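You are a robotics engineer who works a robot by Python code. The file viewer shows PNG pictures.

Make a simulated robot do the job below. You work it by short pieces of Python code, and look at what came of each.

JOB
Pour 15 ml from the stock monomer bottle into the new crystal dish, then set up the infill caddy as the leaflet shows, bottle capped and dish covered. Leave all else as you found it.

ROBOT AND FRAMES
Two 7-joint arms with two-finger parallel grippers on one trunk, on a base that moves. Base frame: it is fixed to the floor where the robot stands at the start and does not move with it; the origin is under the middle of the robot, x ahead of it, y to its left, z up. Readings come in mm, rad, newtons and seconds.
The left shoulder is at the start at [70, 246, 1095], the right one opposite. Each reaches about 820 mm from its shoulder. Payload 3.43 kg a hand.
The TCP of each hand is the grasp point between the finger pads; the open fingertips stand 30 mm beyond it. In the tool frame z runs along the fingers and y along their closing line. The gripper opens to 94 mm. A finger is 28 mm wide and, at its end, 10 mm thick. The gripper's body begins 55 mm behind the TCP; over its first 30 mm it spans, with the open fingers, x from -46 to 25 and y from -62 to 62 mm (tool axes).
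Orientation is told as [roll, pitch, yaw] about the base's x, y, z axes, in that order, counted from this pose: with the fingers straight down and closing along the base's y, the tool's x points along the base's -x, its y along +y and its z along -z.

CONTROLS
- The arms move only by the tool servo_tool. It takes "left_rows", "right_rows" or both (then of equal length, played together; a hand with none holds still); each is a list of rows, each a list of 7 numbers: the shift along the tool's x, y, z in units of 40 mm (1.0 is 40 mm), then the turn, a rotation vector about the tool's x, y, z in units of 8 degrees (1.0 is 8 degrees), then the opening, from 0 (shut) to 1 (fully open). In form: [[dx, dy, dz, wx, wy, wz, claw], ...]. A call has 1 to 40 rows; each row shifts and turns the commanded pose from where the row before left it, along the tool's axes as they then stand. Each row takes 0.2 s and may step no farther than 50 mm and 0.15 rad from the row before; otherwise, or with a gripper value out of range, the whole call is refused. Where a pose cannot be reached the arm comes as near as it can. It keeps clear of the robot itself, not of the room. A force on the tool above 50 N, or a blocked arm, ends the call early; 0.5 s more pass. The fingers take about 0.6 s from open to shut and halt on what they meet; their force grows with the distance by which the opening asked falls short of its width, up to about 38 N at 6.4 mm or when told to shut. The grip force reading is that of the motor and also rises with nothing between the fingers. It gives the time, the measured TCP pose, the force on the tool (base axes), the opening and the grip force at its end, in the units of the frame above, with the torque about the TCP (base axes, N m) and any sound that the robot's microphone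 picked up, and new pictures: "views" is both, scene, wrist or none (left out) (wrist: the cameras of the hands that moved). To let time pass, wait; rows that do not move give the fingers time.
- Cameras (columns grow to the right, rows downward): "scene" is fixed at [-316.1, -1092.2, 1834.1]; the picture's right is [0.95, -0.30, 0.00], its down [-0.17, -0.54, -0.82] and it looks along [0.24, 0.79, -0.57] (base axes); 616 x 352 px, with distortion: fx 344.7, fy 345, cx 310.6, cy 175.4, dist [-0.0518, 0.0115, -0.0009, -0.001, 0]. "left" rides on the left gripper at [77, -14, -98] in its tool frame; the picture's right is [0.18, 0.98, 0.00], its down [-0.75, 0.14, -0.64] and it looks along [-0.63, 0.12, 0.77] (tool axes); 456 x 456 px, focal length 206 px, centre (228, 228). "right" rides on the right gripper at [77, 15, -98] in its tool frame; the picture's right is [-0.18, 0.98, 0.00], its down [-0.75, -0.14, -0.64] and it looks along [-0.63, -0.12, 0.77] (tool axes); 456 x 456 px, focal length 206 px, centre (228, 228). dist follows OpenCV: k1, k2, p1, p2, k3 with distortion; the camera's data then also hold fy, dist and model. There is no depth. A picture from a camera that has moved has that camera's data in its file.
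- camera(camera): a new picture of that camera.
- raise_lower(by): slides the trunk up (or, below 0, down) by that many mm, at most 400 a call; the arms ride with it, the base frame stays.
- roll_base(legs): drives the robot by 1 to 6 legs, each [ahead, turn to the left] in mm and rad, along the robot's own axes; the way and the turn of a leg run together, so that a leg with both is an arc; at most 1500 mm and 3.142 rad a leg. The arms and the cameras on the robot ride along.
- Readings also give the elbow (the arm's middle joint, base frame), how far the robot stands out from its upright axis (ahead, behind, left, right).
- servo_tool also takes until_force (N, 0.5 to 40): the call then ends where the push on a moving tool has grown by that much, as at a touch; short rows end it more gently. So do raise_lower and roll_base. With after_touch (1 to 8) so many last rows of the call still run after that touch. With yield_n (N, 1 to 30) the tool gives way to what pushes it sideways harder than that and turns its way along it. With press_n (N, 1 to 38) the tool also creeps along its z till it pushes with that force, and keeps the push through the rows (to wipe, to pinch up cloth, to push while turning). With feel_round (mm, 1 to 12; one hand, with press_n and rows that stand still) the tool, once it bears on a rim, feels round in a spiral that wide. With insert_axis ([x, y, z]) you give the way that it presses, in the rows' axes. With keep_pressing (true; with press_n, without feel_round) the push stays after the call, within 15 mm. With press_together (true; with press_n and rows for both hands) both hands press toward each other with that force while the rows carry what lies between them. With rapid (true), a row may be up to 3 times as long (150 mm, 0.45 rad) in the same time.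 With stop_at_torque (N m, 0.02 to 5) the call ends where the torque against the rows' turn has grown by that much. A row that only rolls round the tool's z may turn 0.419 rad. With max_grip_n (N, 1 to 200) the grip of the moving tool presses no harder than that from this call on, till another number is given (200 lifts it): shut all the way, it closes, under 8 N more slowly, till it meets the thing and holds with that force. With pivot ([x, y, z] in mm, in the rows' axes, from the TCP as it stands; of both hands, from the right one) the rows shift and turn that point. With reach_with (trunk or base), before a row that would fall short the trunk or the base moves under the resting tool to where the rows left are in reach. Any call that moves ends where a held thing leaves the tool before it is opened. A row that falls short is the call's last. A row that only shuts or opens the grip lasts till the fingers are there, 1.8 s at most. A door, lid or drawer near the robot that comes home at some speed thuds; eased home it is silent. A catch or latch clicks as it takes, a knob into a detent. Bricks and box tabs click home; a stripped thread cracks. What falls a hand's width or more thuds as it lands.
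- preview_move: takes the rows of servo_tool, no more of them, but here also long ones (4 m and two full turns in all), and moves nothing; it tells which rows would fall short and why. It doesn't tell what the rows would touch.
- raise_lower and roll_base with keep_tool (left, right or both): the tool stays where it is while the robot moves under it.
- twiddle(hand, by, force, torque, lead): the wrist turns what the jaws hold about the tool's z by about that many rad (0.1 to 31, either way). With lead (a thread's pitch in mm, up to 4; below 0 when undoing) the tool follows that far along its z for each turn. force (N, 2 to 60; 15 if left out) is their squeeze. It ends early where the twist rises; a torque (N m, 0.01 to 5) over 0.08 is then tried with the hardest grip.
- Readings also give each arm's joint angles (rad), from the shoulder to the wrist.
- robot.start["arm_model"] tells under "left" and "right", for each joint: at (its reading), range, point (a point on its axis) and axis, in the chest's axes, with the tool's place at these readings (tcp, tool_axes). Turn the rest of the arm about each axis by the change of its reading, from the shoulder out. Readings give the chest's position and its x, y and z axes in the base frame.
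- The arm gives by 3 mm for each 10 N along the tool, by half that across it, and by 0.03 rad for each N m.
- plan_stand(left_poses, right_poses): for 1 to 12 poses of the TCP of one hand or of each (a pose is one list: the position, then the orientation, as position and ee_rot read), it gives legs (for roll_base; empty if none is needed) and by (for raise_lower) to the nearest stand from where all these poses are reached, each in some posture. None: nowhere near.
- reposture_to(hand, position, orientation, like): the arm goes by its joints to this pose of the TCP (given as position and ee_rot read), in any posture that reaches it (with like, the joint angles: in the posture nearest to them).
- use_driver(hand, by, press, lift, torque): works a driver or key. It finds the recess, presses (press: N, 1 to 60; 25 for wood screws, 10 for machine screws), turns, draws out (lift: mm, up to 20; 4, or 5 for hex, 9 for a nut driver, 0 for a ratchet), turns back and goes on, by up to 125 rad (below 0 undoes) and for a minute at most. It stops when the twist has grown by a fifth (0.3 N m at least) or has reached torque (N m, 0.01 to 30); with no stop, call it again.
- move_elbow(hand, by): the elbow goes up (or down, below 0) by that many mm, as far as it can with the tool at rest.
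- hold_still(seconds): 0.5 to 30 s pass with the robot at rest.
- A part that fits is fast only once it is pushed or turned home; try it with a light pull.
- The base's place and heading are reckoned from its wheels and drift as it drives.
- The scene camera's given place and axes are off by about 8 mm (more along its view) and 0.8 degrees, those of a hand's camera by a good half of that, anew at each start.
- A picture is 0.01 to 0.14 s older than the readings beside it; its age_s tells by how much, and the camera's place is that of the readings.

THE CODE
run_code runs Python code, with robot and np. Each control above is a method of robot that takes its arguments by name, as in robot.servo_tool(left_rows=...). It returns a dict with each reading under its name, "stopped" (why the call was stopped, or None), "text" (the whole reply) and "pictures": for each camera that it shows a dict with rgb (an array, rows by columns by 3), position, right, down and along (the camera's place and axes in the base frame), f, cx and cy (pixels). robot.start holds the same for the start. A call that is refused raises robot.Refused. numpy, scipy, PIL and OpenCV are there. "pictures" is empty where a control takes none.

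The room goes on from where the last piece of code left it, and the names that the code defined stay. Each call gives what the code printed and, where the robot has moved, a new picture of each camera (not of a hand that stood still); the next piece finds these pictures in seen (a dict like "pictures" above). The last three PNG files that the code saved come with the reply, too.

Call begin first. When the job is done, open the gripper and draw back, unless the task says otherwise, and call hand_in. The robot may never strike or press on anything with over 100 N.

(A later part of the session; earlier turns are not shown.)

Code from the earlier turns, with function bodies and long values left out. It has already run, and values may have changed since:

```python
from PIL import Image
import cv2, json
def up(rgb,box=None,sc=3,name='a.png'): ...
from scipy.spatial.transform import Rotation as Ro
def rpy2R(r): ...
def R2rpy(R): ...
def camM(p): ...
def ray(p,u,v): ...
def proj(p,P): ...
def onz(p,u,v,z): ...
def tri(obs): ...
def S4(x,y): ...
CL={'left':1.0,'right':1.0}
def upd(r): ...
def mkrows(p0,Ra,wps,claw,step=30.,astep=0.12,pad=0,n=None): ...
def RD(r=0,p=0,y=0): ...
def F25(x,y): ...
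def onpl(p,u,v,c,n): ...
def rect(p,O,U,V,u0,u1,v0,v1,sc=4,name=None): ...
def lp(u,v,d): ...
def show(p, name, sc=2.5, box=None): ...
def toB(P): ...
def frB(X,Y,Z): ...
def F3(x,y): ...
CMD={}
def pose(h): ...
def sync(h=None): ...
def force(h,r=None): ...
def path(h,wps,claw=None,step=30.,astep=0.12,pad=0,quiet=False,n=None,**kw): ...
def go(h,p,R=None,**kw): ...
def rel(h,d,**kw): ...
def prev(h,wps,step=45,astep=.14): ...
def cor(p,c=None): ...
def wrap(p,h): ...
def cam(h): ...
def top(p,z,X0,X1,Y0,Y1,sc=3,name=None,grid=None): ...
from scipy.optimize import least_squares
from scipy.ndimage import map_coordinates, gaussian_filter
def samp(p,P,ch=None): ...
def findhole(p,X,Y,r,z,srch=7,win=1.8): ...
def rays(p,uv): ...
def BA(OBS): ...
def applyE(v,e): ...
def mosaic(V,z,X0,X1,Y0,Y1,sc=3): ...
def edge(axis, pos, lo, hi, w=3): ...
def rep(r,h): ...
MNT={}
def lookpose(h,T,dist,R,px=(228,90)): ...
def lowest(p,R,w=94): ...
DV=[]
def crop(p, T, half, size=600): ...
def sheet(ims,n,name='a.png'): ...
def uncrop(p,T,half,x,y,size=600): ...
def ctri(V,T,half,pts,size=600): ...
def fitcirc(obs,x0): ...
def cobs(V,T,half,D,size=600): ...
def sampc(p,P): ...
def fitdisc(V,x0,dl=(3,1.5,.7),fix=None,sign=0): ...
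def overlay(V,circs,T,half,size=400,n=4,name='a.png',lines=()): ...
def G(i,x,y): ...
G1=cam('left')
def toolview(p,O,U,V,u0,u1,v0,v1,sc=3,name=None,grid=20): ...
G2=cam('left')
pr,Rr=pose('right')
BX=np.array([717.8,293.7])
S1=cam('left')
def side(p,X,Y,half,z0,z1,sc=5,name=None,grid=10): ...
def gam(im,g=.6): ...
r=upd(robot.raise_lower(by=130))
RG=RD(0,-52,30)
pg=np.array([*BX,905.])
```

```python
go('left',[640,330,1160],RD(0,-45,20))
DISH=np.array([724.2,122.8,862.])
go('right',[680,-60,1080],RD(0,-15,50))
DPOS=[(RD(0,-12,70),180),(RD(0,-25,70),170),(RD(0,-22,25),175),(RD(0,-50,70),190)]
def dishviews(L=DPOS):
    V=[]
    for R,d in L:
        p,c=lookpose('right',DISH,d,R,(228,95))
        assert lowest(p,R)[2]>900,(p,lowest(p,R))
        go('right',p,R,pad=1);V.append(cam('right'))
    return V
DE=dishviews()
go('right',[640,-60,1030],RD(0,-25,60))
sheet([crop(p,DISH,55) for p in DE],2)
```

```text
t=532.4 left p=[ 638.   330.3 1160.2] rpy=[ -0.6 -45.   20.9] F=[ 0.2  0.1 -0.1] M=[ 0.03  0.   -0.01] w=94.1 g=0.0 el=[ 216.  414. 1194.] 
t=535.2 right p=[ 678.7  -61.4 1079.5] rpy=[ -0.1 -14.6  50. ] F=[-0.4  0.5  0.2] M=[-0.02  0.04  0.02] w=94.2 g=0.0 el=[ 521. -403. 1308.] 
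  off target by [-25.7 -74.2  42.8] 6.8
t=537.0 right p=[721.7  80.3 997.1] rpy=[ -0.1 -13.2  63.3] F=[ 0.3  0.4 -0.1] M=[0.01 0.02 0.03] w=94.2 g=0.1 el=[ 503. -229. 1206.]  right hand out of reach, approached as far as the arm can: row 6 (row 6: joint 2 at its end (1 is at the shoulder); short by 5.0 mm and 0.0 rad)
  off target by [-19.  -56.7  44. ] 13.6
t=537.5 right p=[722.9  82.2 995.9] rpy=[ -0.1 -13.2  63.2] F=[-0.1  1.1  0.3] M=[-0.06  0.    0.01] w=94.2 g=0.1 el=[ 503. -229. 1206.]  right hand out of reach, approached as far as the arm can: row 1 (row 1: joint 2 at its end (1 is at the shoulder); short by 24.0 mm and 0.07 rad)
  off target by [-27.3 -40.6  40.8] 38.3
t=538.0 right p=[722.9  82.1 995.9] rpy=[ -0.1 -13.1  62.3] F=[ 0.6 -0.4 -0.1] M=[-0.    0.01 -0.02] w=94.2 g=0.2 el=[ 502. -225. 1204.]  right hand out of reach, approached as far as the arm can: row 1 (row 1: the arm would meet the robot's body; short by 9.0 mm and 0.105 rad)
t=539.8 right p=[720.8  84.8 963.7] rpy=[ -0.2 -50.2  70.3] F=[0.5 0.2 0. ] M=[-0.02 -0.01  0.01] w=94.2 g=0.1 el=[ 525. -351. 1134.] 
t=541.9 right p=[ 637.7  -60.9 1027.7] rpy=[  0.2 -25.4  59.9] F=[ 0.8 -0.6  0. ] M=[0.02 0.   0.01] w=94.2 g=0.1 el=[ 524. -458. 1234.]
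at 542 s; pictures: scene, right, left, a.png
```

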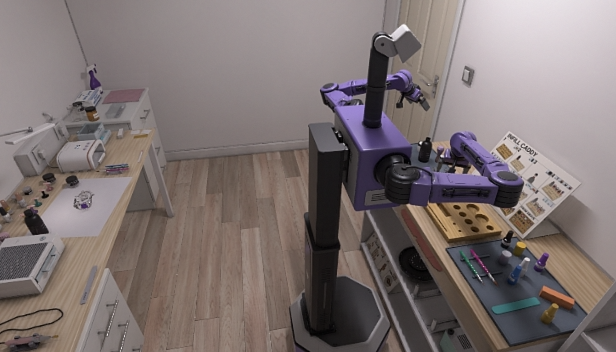

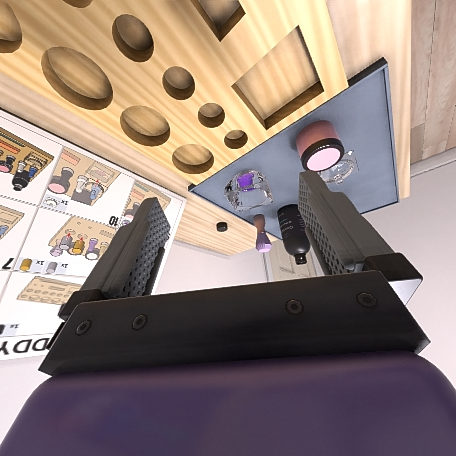

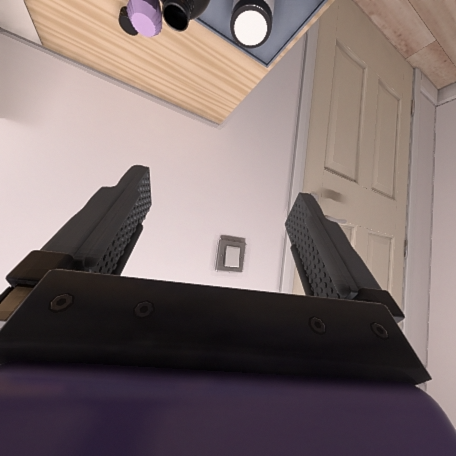

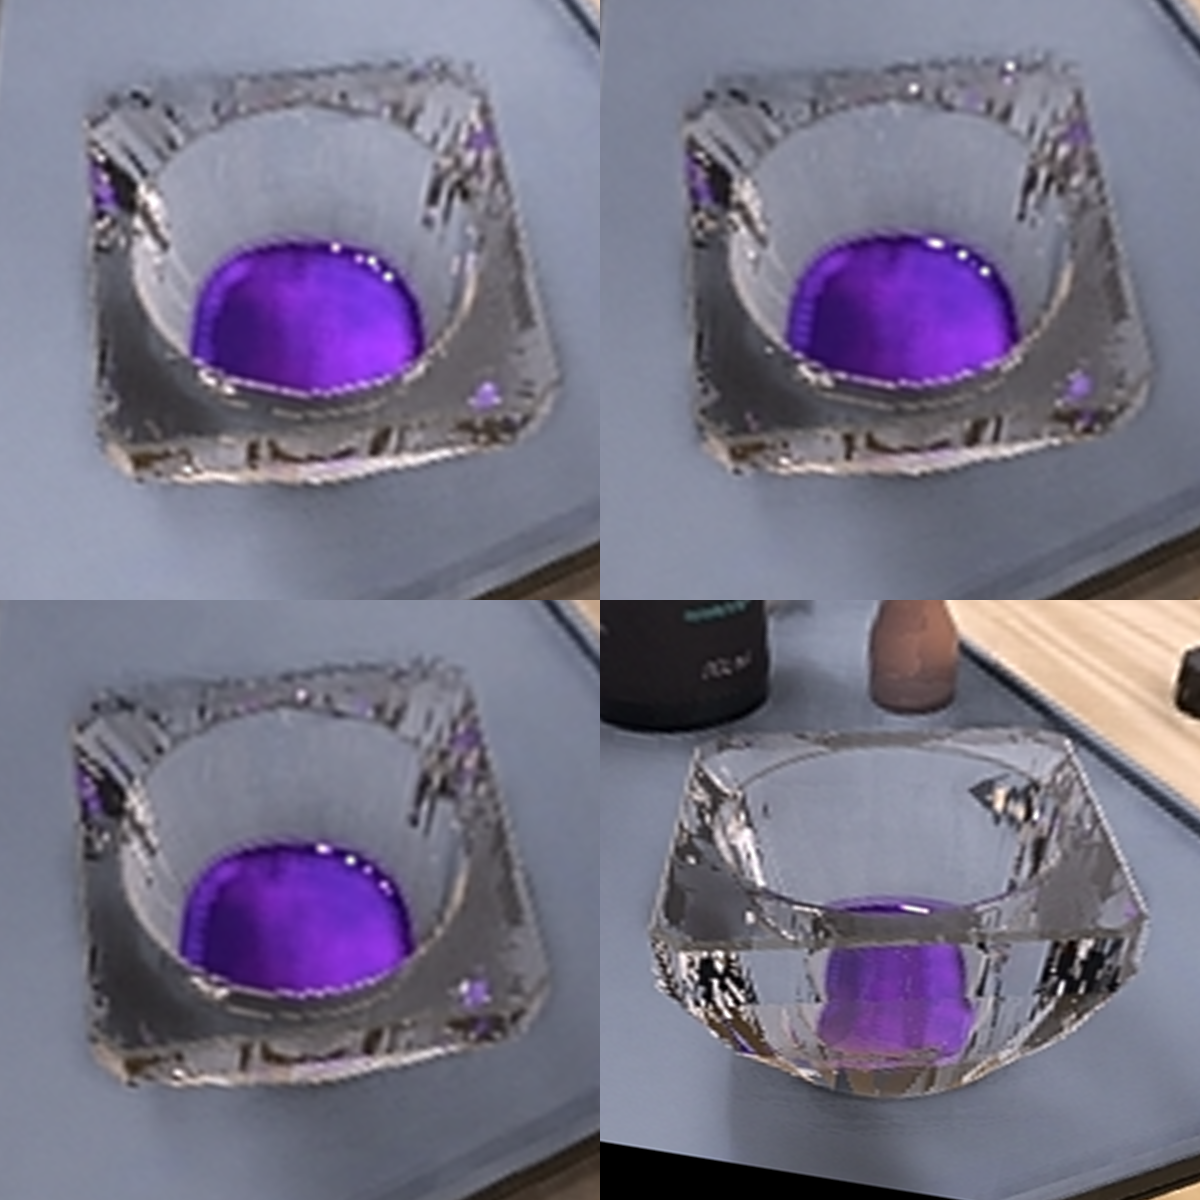

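```python
def path(h,wps,claw=None,step=30.,astep=0.12,pad=0,quiet=False,n=None,check=True,**kw):
    if claw is not None: CL[h]=claw
    p,R=CMD[h]; rows=mkrows(p,R,wps,CL[h],step,astep,pad,n)
    if check:
        pr=rows if len(rows)<=40 else mkrows(p,R,wps,CL[h],45,.14)
        if len(pr)>40: pr=mkrows(p,R,wps,CL[h],100,.3)
        t=robot.preview_move(**{h+'_rows':pr})['text']
        if 'every row is in reach' not in t: raise RuntimeError(t)
    for w in wps:
        p=np.array(w[0],float);R=w[1] if w[1] is not None else R
    while rows:
        r=upd(robot.servo_tool(**{h+'_rows':rows[:40]},**kw)); rows=rows[40:]
        if r['stopped'] or 'out of reach' in r['text']: break
    pm,Rm=pose(h)
    if r['stopped'] or np.linalg.norm(pm-p)>4.5 or Ro.from_matrix(Rm.T@R).magnitude()>0.03:
        sync(h)
        if not r['stopped']:
            rep(r,h);raise RuntimeError('off target by %s %s'%((pm-p).round(1),np.degrees(Ro.from_matrix(Rm.T@R).magnitude()).round(1)))
        if 'until_force' not in kw and 'stop_at_torque' not in kw:
            rep(r,h);raise RuntimeError('stopped')
    else: CMD[h]=(p,R)
    if not quiet or r['stopped']: rep(r,h)
    return r
def grip(h,claw,n=3,quiet=False,**kw):
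    CL[h]=claw;r=upd(robot.servo_tool(**{h+'_rows':[[0,0,0,0,0,0,claw]]*n},**kw))
    if not quiet: rep(r,h)
    return r
RG=RD(0,-52,20);pg=np.array([*BX,905.])
path('left',[(pg-RG[:,2]*120+[0,0,60],RG),(pg-RG[:,2]*90,RG)],claw=.8,pad=1);S2=cam('left')
Image.fromarray(gam(side(S2,*BX,60,820,995))).save('a.png')
```

```text
t=544.2 left p=[649.2 269.3 963.3] rpy=[ -0.3 -52.   20.5] F=[-0.3 -0.  -0.4] M=[0.   0.   0.01] w=75.1 g=0.0 el=[ 269.  416. 1206.]
at 544 s; pictures: scene, left, a.png
```

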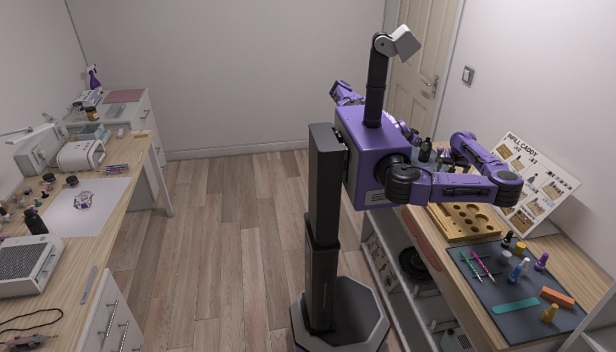

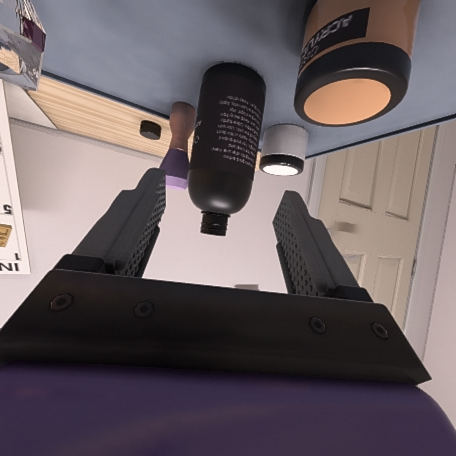

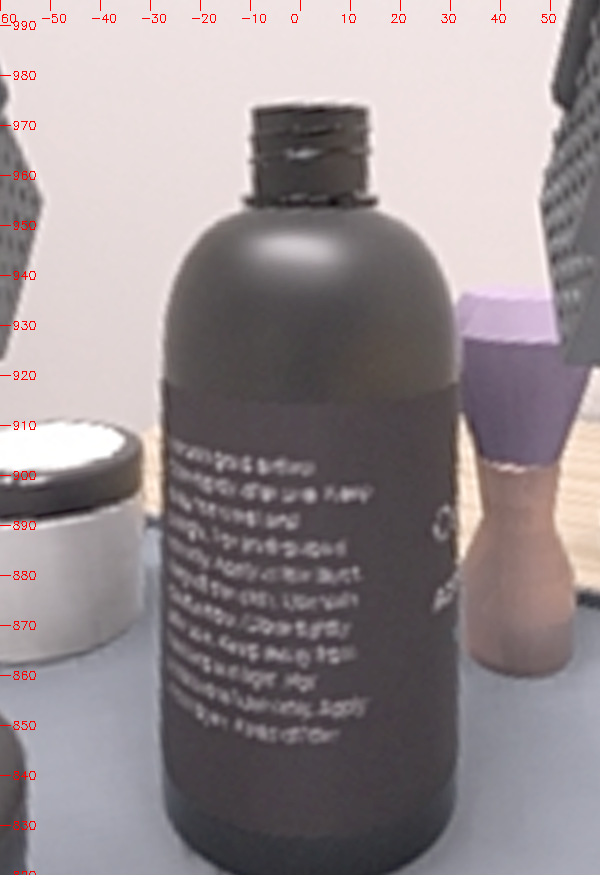

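```python
pg=np.array([718.5,292.2,906.])
go('left',pg,RG,step=12,pad=1,until_force=5);S3=cam('left')
grip('left',0,8,max_grip_n=25)
S4_=cam('left');show(S4_,'a.png',2)
```

```text
t=548.4 left p=[717.3 292.9 907.9] rpy=[ -0.3 -52.   20.5] F=[ 0.8  0.5 -0.8] M=[ 0.   -0.02  0.  ] w=75.1 g=0.2 el=[ 349.  396. 1220.] 
t=550.8 left p=[716.4 292.5 906.6] rpy=[ -0.5 -52.   20.4] F=[ 0.1 -1.  -0.4] M=[-0.01 -0.04  0.  ] w=60.9 g=22.0 el=[ 354.  402. 1218.]
at 551 s; pictures: scene, left, a.png
```

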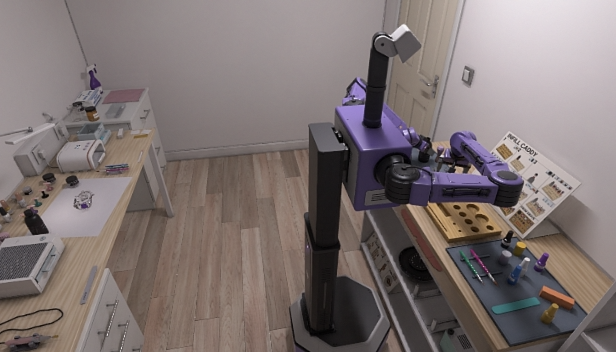

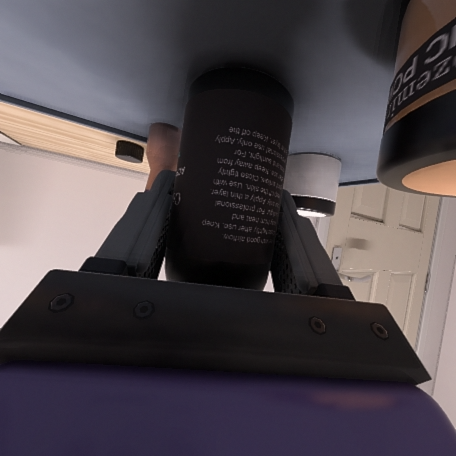

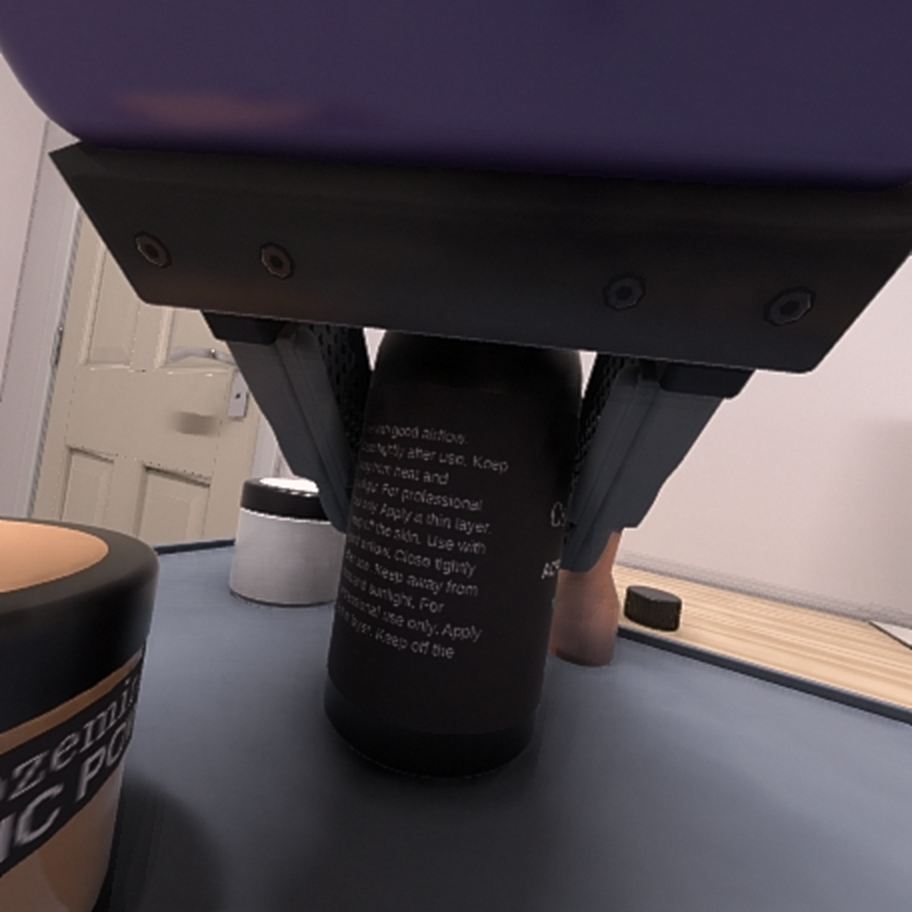

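```python
grip('left',0,6,max_grip_n=25)
Q=cam('right');sheet([gam(crop(Q,[718,292,905],110,700)),gam(side(cam('left'),718.5,292,70,820,960,5))],2)
```

```text
t=552.1 left p=[716.4 292.5 906.6] rpy=[ -0.5 -52.   20.4] F=[0.5 0.2 0.1] M=[-0.03 -0.   -0.03] w=60.9 g=22.2 el=[ 354.  402. 1218.]
at 552 s; pictures: scene, a.png
```

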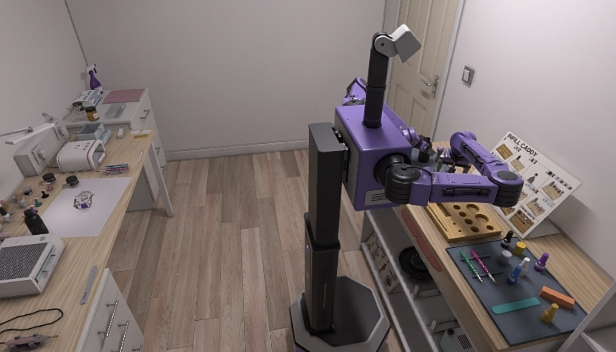

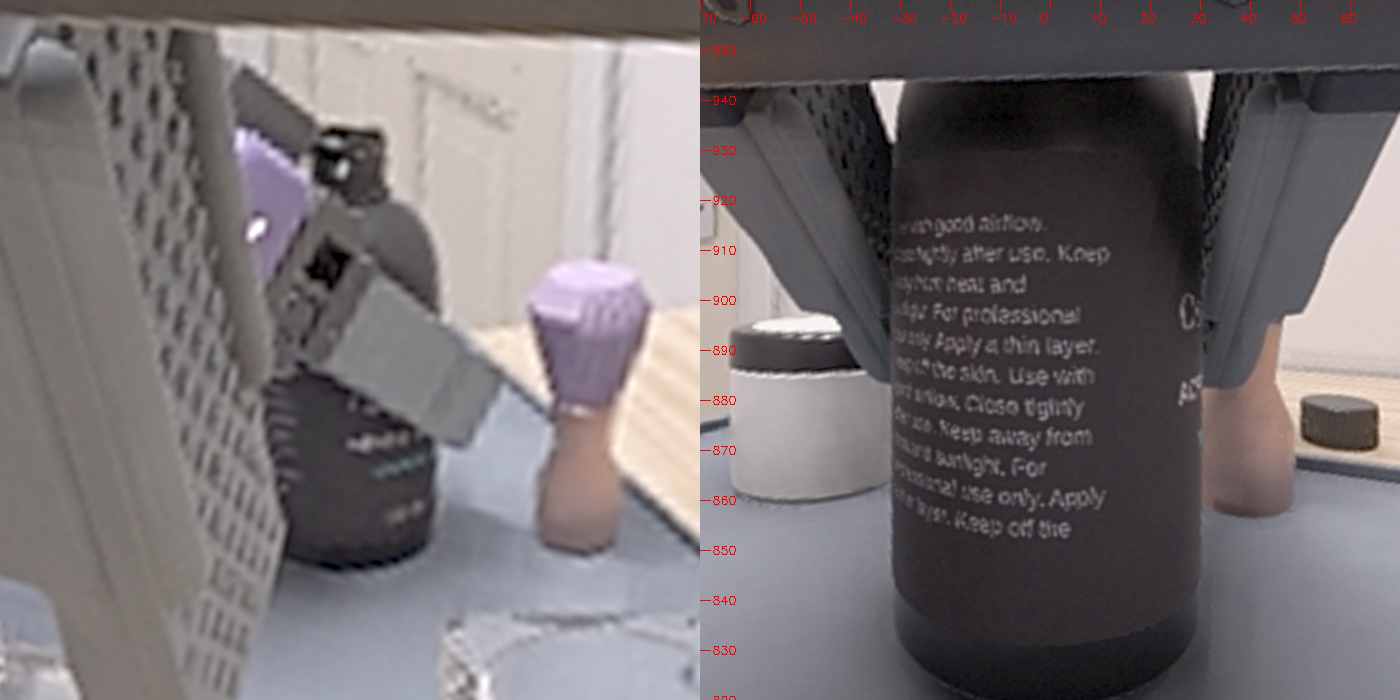

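```python
def silh(p,X,Y,z,r,w=4,dz=2):
    # returns the two tangent rays (pixels) of a vertical body of revolution at height z
    o=p['position'];a=np.array([X,Y,0.])-o;a[2]=0;D=np.linalg.norm(a);a/=D;u=np.cross(a,[0,0,1.]);out=[]
    for s_ in(-1,1):
        rs=np.arange(r-w,r+w,.1);sn=rs/D
        P=np.array([X,Y,z])+(s_*u[None]*np.sqrt(1-sn**2)[:,None]-a[None]*sn[:,None])*rs[:,None]
        P=P[:,None]+np.linspace(-dz,dz,7)[None,:,None]*[0,0,1]
        q=proj(p,P.reshape(-1,3));v=np.stack([map_coordinates(p['rgb'][...,c].astype(float),[q[:,1],q[:,0]],order=1,cval=np.nan) for c in range(3)],-1).reshape(len(rs),7,3).mean(1)
        from scipy.ndimage import gaussian_filter1d
        d=np.linalg.norm(gaussian_filter1d(v,3,axis=0,order=1,mode='nearest'),axis=1);j=np.nanargmax(d) if np.isfinite(d).any() else 0
        out.append((rs[j],d[j]))
    return D,out
S5=cam('left')
for nm,p in(('S1',S1),('S2',S2),('S3',S3),('S5',S5),('DV3',DV[3]),('DE3',DE[3])):
    for z in(845,850,860,880,900,915):
        D,o=silh(p,718.5,292.2,z,29.5);print(nm,z,round(D),np.round(o,1).tolist(),'r',round((o[0][0]+o[1][0])/2,2))
```

```text
S1 845 213 [[30.9, 9.3], [25.5, nan]] r 28.2
S1 850 213 [[31.0, 9.0], [26.5, 2.5]] r 28.75
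S1 860 213 [[31.0, 9.1], [28.1, 5.2]] r 29.55
S1 880 213 [[31.5, 4.2], [28.0, 9.7]] r 29.75
S1 900 213 [[31.1, 4.6], [28.1, 14.7]] r 29.6
S1 915 213 [[31.1, 2.4], [28.1, 15.7]] r 29.6
S2 845 190 [[29.0, 8.9], [29.3, 6.5]] r 29.15
S2 850 190 [[29.5, 10.4], [29.6, 6.9]] r 29.55
S2 860 190 [[29.4, 9.7], [29.7, 7.2]] r 29.55
S2 880 190 [[29.4, 6.8], [27.5, 3.3]] r 28.45
S2 900 190 [[29.4, 19.4], [29.7, 21.7]] r 29.55
S2 915 190 [[29.2, 18.6], [29.5, 3.4]] r 29.35
S3 845 119 [[29.8, 3.3], [28.6, 3.0]] r 29.2
S3 850 119 [[30.6, 8.8], [29.0, 3.8]] r 29.8
S3 860 119 [[30.7, 9.9], [29.1, 4.9]] r 29.9
S3 880 119 [[30.7, 8.7], [29.2, 7.0]] r 29.95
S3 900 119 [[26.1, 0.9], [26.3, 4.7]] r 26.2
S3 915 119 [[30.5, 27.0], [29.3, 5.2]] r 29.9
S5 845 119 [[29.9, 4.0], [28.6, 2.3]] r 29.25
S5 850 119 [[30.4, 8.8], [29.3, 2.8]] r 29.85
S5 860 119 [[30.5, 11.8], [29.4, 5.4]] r 29.95
S5 880 119 [[30.5, 8.6], [29.5, 7.0]] r 30.0
S5 900 119 [[30.7, 2.5], [26.5, 4.1]] r 28.6
S5 915 119 [[30.6, 1.6], [32.9, 2.1]] r 31.75
DV3 845 257 [[30.8, 8.3], [26.6, 3.0]] r 28.7
DV3 850 257 [[31.1, 11.3], [27.4, 4.8]] r 29.25
DV3 860 257 [[30.9, 9.8], [27.6, 9.0]] r 29.25
DV3 880 257 [[31.1, 10.6], [27.7, 5.4]] r 29.4
DV3 900 257 [[31.3, 12.7], [27.5, 9.1]] r 29.4
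DV3 915 257 [[31.2, 14.2], [31.7, 6.3]] r 31.45
DE3 845 322 [[30.5, 6.7], [26.7, 5.6]] r 28.6
DE3 850 322 [[31.1, 9.5], [27.2, 9.1]] r 29.15
DE3 860 322 [[31.2, 11.0], [27.2, 10.2]] r 29.2
DE3 880 322 [[31.2, 9.9], [26.8, 5.4]] r 29.0
DE3 900 322 [[32.6, 0.2], [32.8, 4.9]] r 32.7
DE3 915 322 [[27.9, 0.9], [27.3, 13.9]] r 27.6
at 552 s; pictures: none, as the robot has not moved
```

```python
tp,tR=pose('left');BM=tR.T@(np.array([716.5,292.0,973.5])-tp);BA_=tR.T@np.array([0,0,1.]);print(BM,BA_)
GP=(CMD['left'][0].copy(),CMD['left'][1].copy())
rel('left',[0,0,8],step=4,pad=1);rel('left',[0,0,62],step=12,pad=2)
def weigh(h,n):
    W=[]
    for i in range(n):
        r=upd(robot.hold_still(seconds=30));W.append(r[h+'_mean force'][2])
    print('Fz',np.mean(W).round(4),'+-',round(0.029/np.sqrt(n),4),W);return W
WB=weigh('left',10)
```

```text
[-52.651  -0.823 -41.269] [-0.788 -0.005 -0.616]
t=553.1 left p=[718.3 293.3 913.8] rpy=[ -0.5 -52.   20.4] F=[ 0.1 -0.1 -1.9] M=[-0.01 -0.01  0.  ] w=60.9 g=21.5 el=[ 348.  404. 1216.] 
t=554.8 left p=[718.1 293.9 975.2] rpy=[ -0.5 -51.7  20.5] F=[-0.8 -0.7 -1.6] M=[-0.    0.02  0.  ] w=60.9 g=22.2 el=[ 316.  410. 1222.] 
Fz -1.319 +- 0.0092 [-1.36, -1.29, -1.34, -1.33, -1.31, -1.29, -1.31, -1.28, -1.34, -1.34]
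at 855 s; pictures: scene, left
```

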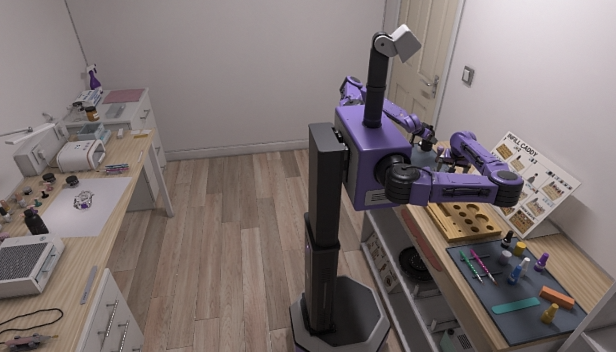

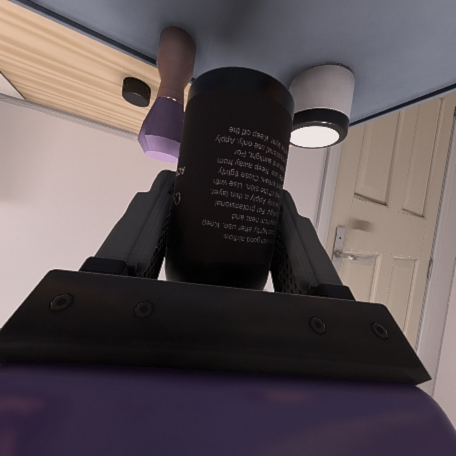

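```python
WB+=weigh('left',14);print(np.mean(WB))
PROF=np.array([(0,11.8),(17,11.8),(19,13.5),(22,16.5),(28,22.5),(36,26.8),(46,29),(52,29.4),(135.5,29.4)])
def vol(theta,wall=1.2,head=0):
    th=np.radians(theta);ss=np.arange(0.25,133.5,.5);r=np.interp(ss,*PROF.T)-wall;r0=r[0]
    # height relative to lip: -s cos + (r0 - y) sin, y toward the low side
    y0=np.clip((r0-(ss*np.cos(th)+head)/np.sin(th))/r,-1,1)
    return (r*r*(np.arccos(y0)-y0*np.sqrt(1-y0**2))).sum()*.5/1000
for t in range(60,100,3): print(t,round(vol(t),1),round(vol(t,head=2),1))
```

```text
Fz -1.3329 +- 0.0078 [-1.35, -1.32, -1.31, -1.32, -1.36, -1.3, -1.32, -1.28, -1.37, -1.34, -1.34, -1.32, -1.37, -1.36]
-1.3270833333333334
60 249.3 254.0
63 243.1 248.6
66 235.2 241.7
69 224.9 232.6
72 211.0 220.3
75 191.6 203.0
78 168.2 180.4
81 143.1 155.7
84 117.5 130.2
87 92.3 104.7
90 68.1 79.9
93 45.7 56.5
96 26.4 35.7
99 12.9 19.3
at 1275 s; pictures: scene
```

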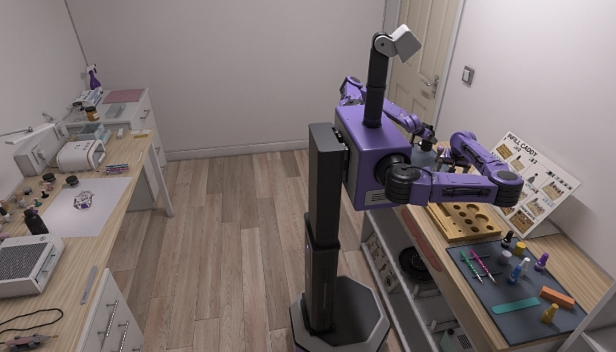

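```python
HD=-90;fv=np.array([np.cos(np.radians(HD)),np.sin(np.radians(HD)),0])
ntool=tR.T@np.array([np.cos(np.radians(20.4)),np.sin(np.radians(20.4)),0]);LIP=BM+11.8*ntool
LOFF=np.zeros(3)
def lipz(t):
    th=np.radians(t);ss=np.arange(0,135.6,.5);r=np.interp(ss,*PROF.T)
    hx=-10-ss*np.sin(th)+(r-11.8)*np.cos(th);dz=-ss*np.cos(th)-(r-11.8)*np.sin(th)
    need=np.where(hx>-48,879.4+8,838+14)-dz
    return max(need.max(),905)
def pourpose(t,tz=None):
    R=RD(0,-52+t,HD);L=np.array([724.2,122.8,lipz(t if tz is None else tz)])-10*fv+LOFF
    return L-R@LIP,R
for t in(30,45,55,60,65,70,75,80,85,90): print(t,round(lipz(t),1),pourpose(t)[0])
OBS=(np.array([650,-15,1015.]),RD(0,-20,55))
go('right',*OBS)
path('left',[([724,250,1000],RD(0,-52,-35)),([724,225,1000],RD(0,-52,-90))],astep=.07,step=15)
path('left',[(pourpose(30)[0]+[0,10,15],pourpose(30)[1]),pourpose(45)],astep=.05,step=10,pad=2)
Q=cam('right');show(Q,'a.png')
```

```text
30 988.0 [724.95  176.38  935.906]
45 960.3 [724.95  188.377 921.219]
55 944.1 [724.95  194.312 915.342]
60 935.0 [724.95  196.588 911.668]
65 925.2 [724.95  198.378 907.54 ]
70 919.5 [724.95  199.669 907.605]
75 914.7 [724.95  200.451 908.722]
80 910.4 [724.95  200.718 910.274]
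85 906.6 [724.95  200.468 912.372]
90 905 [724.95  199.704 916.695]
t=1275.8 right p=[ 646.5  -16.7 1015.4] rpy=[  0.2 -20.2  54.9] F=[-0.8  0.   0.3] M=[0.01 0.02 0.02] w=94.2 g=0.1 el=[ 536. -396. 1240.] 
t=1282.0 left p=[ 723.5  227.4 1000.5] rpy=[ -0.2 -52.2 -89.3] F=[ 1.   0.2 -1.7] M=[-0.03 -0.   -0.03] w=60.9 g=21.8 el=[ 408.  368. 1233.] 
t=1285.8 left p=[723.9 189.9 920.7] rpy=[  0.1  -7.2 -89.6] F=[-0.4 -0.1 -1.2] M=[-0.06  0.02  0.01] w=60.9 g=21.6 el=[ 458.  319. 1284.]
at 1286 s; pictures: scene, right, left, a.png
```

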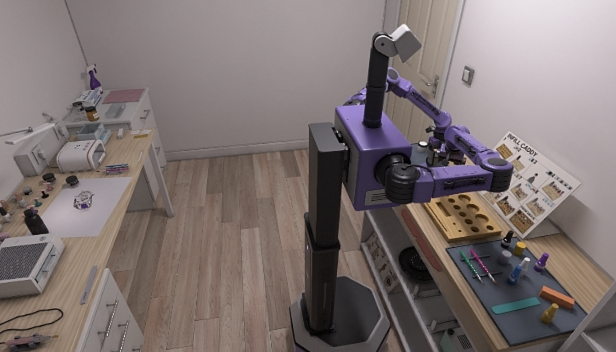

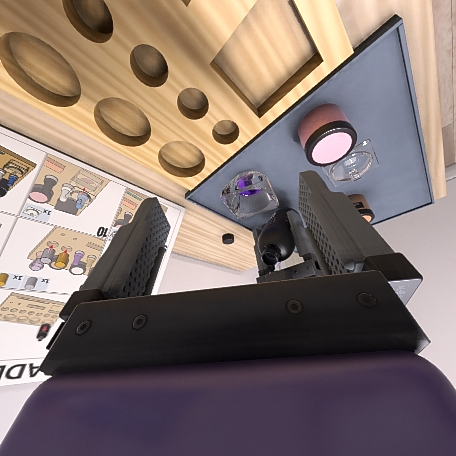

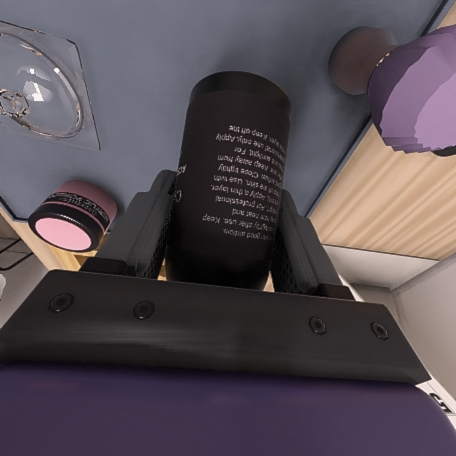

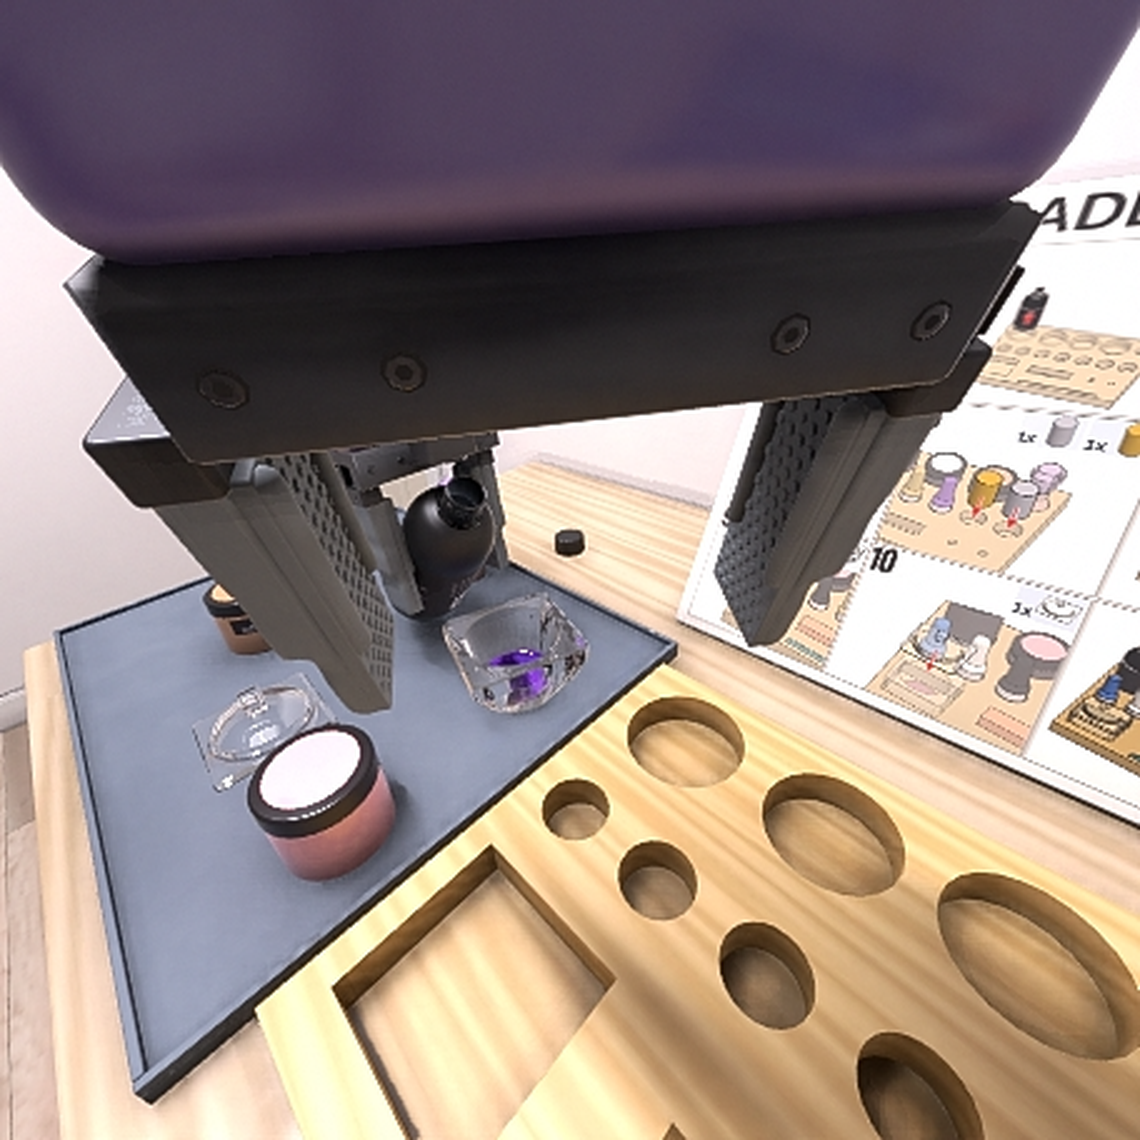

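```python
def RZ(d): return Ro.from_euler('z',d,degrees=True).as_matrix()
Ro_=RD(0,-40,48)@RZ(80)
p,c=lookpose('right',[724.2,122.8,868],195,Ro_,(228,70));print(p,c,lowest(p,Ro_,20),p-190*Ro_[:,2])
CL['right']=0.15
prev('right',[([680,-30,1010],RD(0,-35,50)@RZ(60)),(p,Ro_)])
```

```text
[733.972  27.447 942.719] [ 634.851   34.511 1017.154] [727.116  34.729 904.249] [ 652.251  -63.313 1088.268]
every row is in reach
at 1286 s; pictures: scene
```

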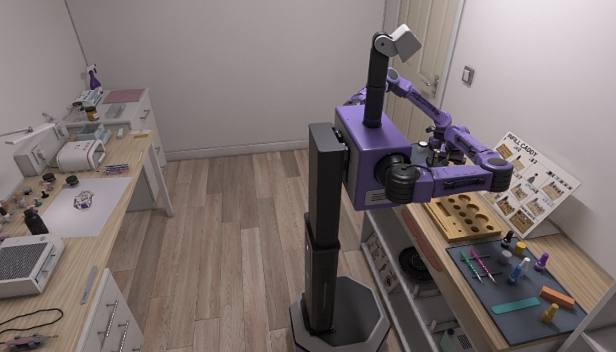

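```python
OBS=(p,Ro_)
path('right',[([680,-30,1010],RD(0,-35,50)@RZ(60)),OBS],pad=1)
Q0=cam('right')
path('left',[pourpose(50),pourpose(55),pourpose(60)],astep=.04,step=8,pad=3)
Q1=cam('right')
def lipl():
    tp,tR=pose('left');m=tp+tR@BM;a=tR@BA_;n=tR@ntool;b=np.cross(a,n)
    return [m+11.8*(np.cos(t)*n+np.sin(t)*b) for t in np.linspace(0,2*np.pi,17)]
RIM=[724.2,122.8,879.4,30.6]
overlay([Q0,Q1],[RIM,[724,123,846,23.5]],[724,130,895],85,700,2,lines=[lipl()])
```

```text
t=1289.2 right p=[732.4  25.9 944.8] rpy=[ 39.6  -6.3 -34.3] F=[ 0.1  0.6 -0.4] M=[0.03 0.02 0.01] w=14.1 g=0.1 el=[ 533. -371. 1162.] 
t=1291.6 left p=[723.3 199.4 911.7] rpy=[  0.1   7.6 -89.4] F=[ 1.   0.1 -1.3] M=[-0.01 -0.04 -0.01] w=60.9 g=21.9 el=[ 480.  284. 1303.]
at 1292 s; pictures: scene, right, left, a.png
```

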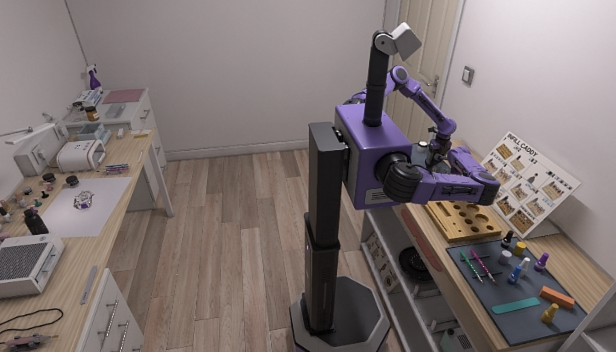

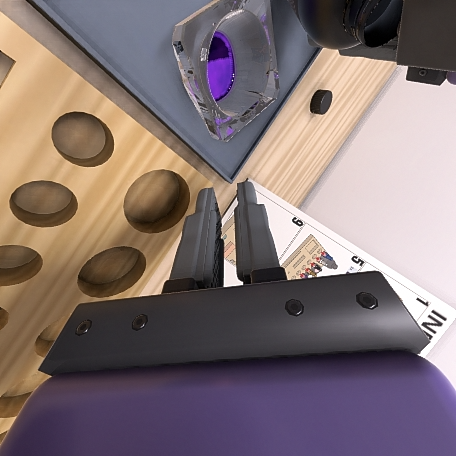

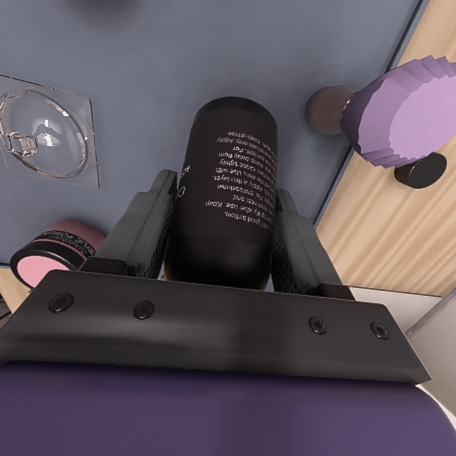

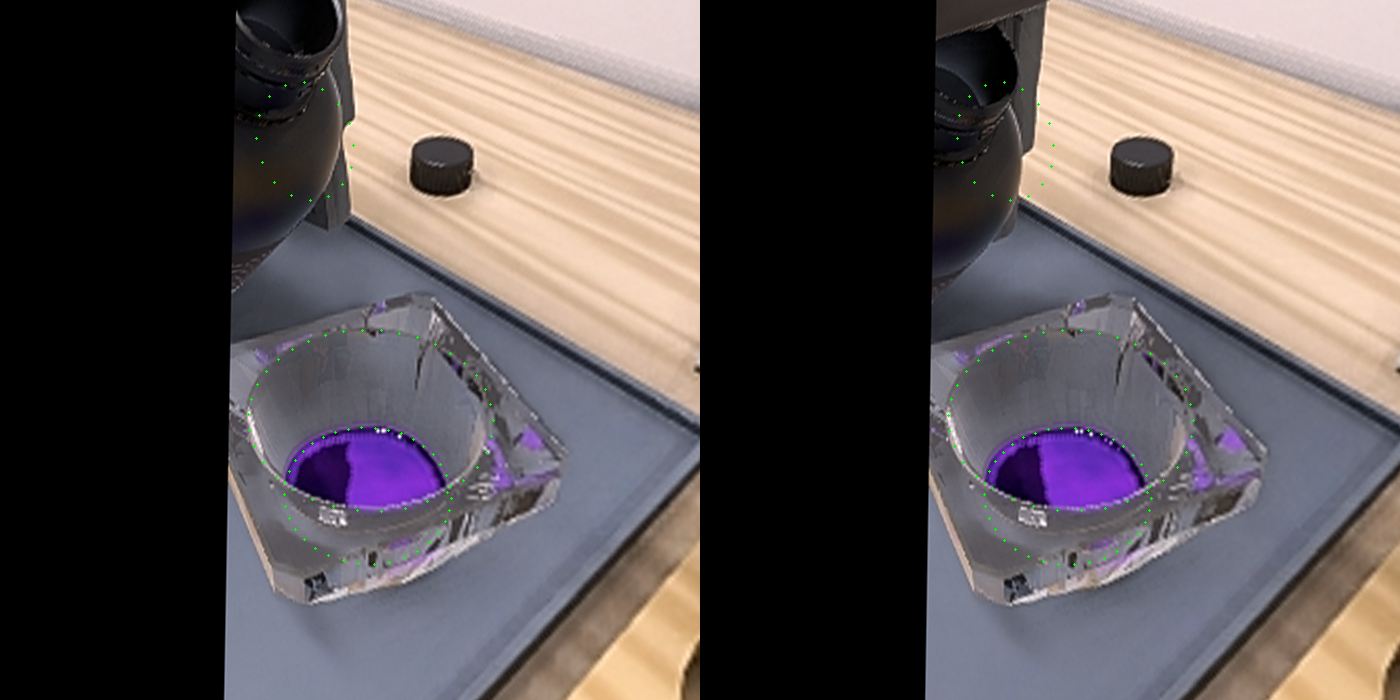

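```python
La=cam('left')
grip('left',0,5,max_grip_n=200);Lb=cam('left')
r=upd(robot.hold_still(seconds=5));Lc=cam('left');Q2=cam('right')
sheet([gam(cv2.resize(p['rgb'][40:300,130:330],None,fx=2.2,fy=2.2,interpolation=cv2.INTER_CUBIC)) for p in(S5,La,Lb,Lc)],4,'a.png')
sheet([gam(cv2.resize(Q2['rgb'][0:160,150:456],None,fx=4,fy=4,interpolation=cv2.INTER_CUBIC))],1,'b.png')
```

```text
t=1292.7 left p=[724.6 198.1 913.2] rpy=[  0.    7.9 -89.5] F=[ 0.5  0.1 -1.5] M=[-0.02  0.02  0.  ] w=60.5 g=37.0 el=[ 483.  284. 1304.]
at 1298 s; pictures: scene, a.png, b.png
```

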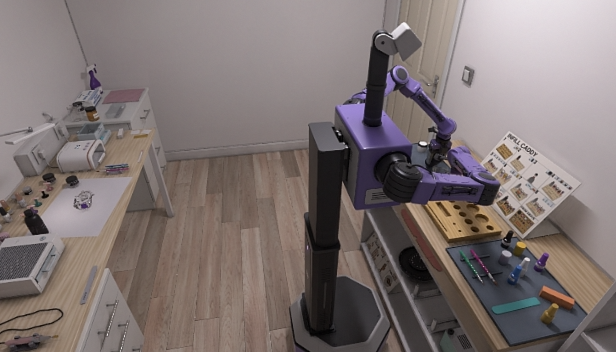

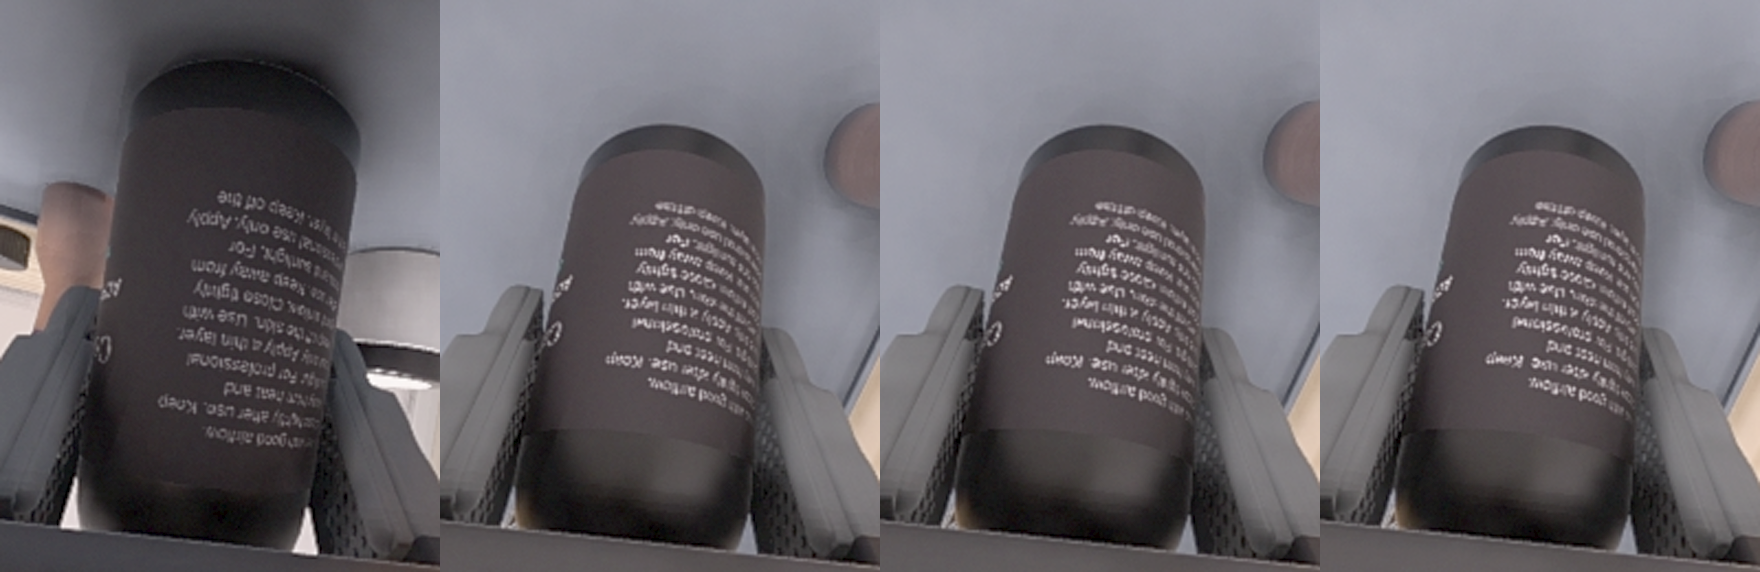

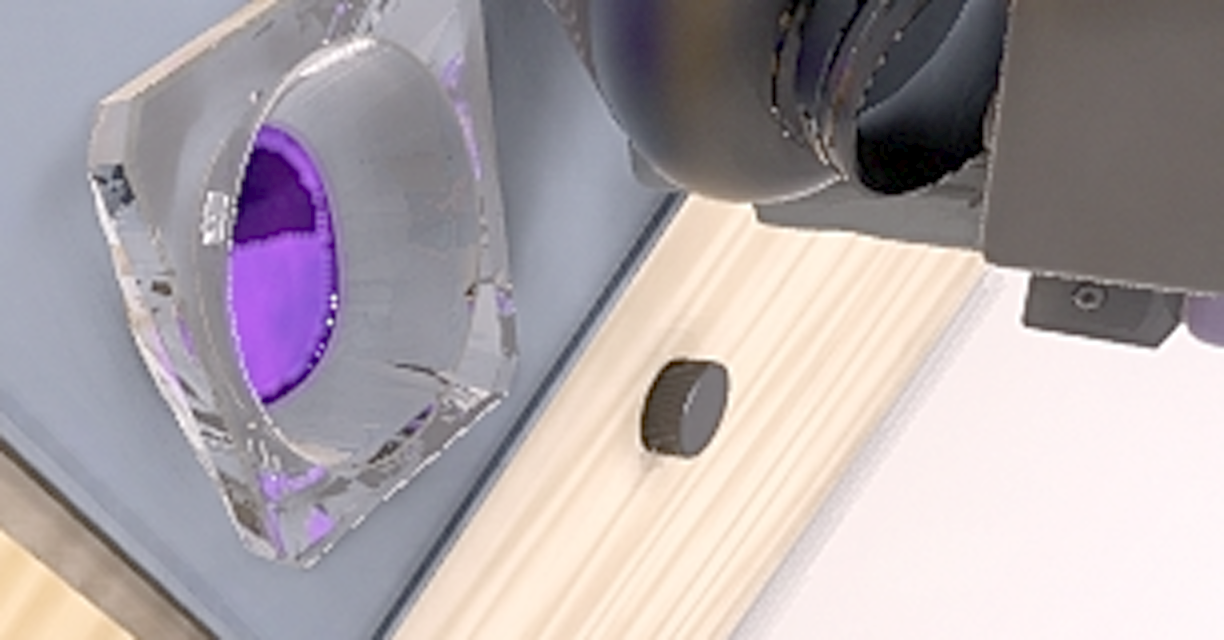

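```python
def toolray(h,u,v):
    t,Mt=MNT[h];d=Mt.T@np.array([(u-228)/205.6,(v-228)/205.6,1]);return t,d/np.linalg.norm(d)
def P22(x,y): return (130+((x%440)+.5)/2.2-.5,40+(y+.5)/2.2-.5)
def cylhit(o,d,m,a,r):
    oo=o-m;op=oo-a*(oo@a);dp=d-a*(d@a);A=dp@dp;B=op@dp;C=op@op-r*r
    t=(-B-np.sqrt(max(B*B-A*C,0)))/A;return -((oo+t*d)@a)
def linedist(o,d,m,a):
    n=np.cross(d,a);return abs((o-m)@n)/np.linalg.norm(n)
print('label bottom s',[round(cylhit(*toolray('left',*P22(*q)),BM,BA_,29.4),1) for q in[(160,117),(215,108),(280,118),(330,143)]])
print('sil',[round(linedist(*toolray('left',*P22(*q)),BM,BA_),1) for q in[(120,160),(105,290),(80,470),(358,170),(340,320),(312,490)]])
for z in(930,):
    pass
g=S5['rgb'].astype(float).sum(-1)
ss=np.arange(35,135,.25);tp5,tR5=S5['tp'],S5['tR']
pr=np.mean([samp(dict(S5,h='left'),tp5+(BM[None]-ss[:,None]*BA_+29.4*(-np.cos(t)*ntool+np.sin(t)*np.cross(BA_,ntool)))@tR5.T,g) if False else map_coordinates(g,proj(S5,tp5+(BM[None]-ss[:,None]*BA_+29.4*(-np.cos(t)*ntool+np.sin(t)*np.cross(BA_,ntool)))@tR5.T).T[::-1],order=1) for t in np.linspace(-.6,.6,25)],0)
print(np.c_[ss,pr][40:90:2].T)
```

```text
label bottom s [np.float64(123.2), np.float64(123.7), np.float64(124.1), np.float64(124.4)]
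sil [np.float64(28.9), np.float64(28.2), np.float64(28.1), np.float64(30.3), np.float64(31.4), np.float64(30.9)]
[[45.    45.5   46.    46.5   47.    47.5   48.    48.5   49.    49.5   50.    50.5   51.    51.5   52.    52.5   53.    53.5   54.    54.5   55.    55.5
  56.    56.5   57.   ]
 [11.93  12.487 13.276 15.175 17.049 18.759 20.788 23.938 29.1   31.176 31.994 33.291 34.306 35.154 35.099 35.915 37.392 38.479 39.54  40.163 41.159 41.847
  42.952 43.748 44.075]]
at 1298 s; pictures: none, as the robot has not moved
```

```python
def fitbottle(bot,topp,sil,m0,a0):
    def mk(x):
        a=Ro.from_rotvec([0,x[3],0]).apply(a0+np.array([0,x[4],0]));a/=np.linalg.norm(a);return m0+x[:3],a
    def f(x):
        m,a=mk(x)
        return [cylhit(*toolray('left',*q),m,a,29.5)-123.8 for q in bot]+[cylhit(*toolray('left',*q),m,a,29.5)-48.7 for q in topp]+[2*(linedist(*toolray('left',*q),m,a)-29.6) for q in sil]
    best=min((least_squares(f,[dx,0,dz,t,0],loss='soft_l1') for t,dx,dz in[(0,0,0),(-.3,12,-12),(.3,12,-12)]),key=lambda s_:s_.cost)
    return mk(best.x),best.fun
(m,a),res=fitbottle([P22(*q) for q in[(1490,158),(1530,149),(1580,155),(1620,177)]],[P22(*q) for q in[(1410,432),(1470,428),(1540,433),(1600,450)]],[P22(*q) for q in[(1458,190),(1432,300),(1400,450),(1644,210),(1640,330),(1632,480)]],BM,BA_)
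print(m,a,np.round(res,1),'turned',np.degrees(np.arccos(a@BA_)))
tp,tRn=pose('left');print('axis',tRn@a,'mouth',tp+tRn@m,'bottom',tp+tRn@(m-135.5*a))
def ring(c,a,r):
    u=np.cross(a,[1,0,0]);u/=np.linalg.norm(u);v=np.cross(a,u);return [c+r*(np.cos(t)*u+np.sin(t)*v) for t in np.linspace(0,2*np.pi,25)]
overlay([Q2],[RIM],[724,150,930],60,700,1,lines=[ring(tp+tRn@m,tRn@a,11.8),ring(tp+tRn@(m-49*a),tRn@a,29.4)])
```

```text
[-37.939  -0.911 -51.404] [-0.525 -0.024 -0.851] [ 0.4 -0.2 -0.1  0.1  0.4 -0.3  0.1 -0.3 -0.5  0.4 -0.2 -0.5  0.5 -0. ] turned 20.303707024859257
axis [-0.019 -0.637  0.77 ] mouth [724.006 153.423 958.896] bottom [726.574 239.789 854.519]
at 1298 s; pictures: a.png
```

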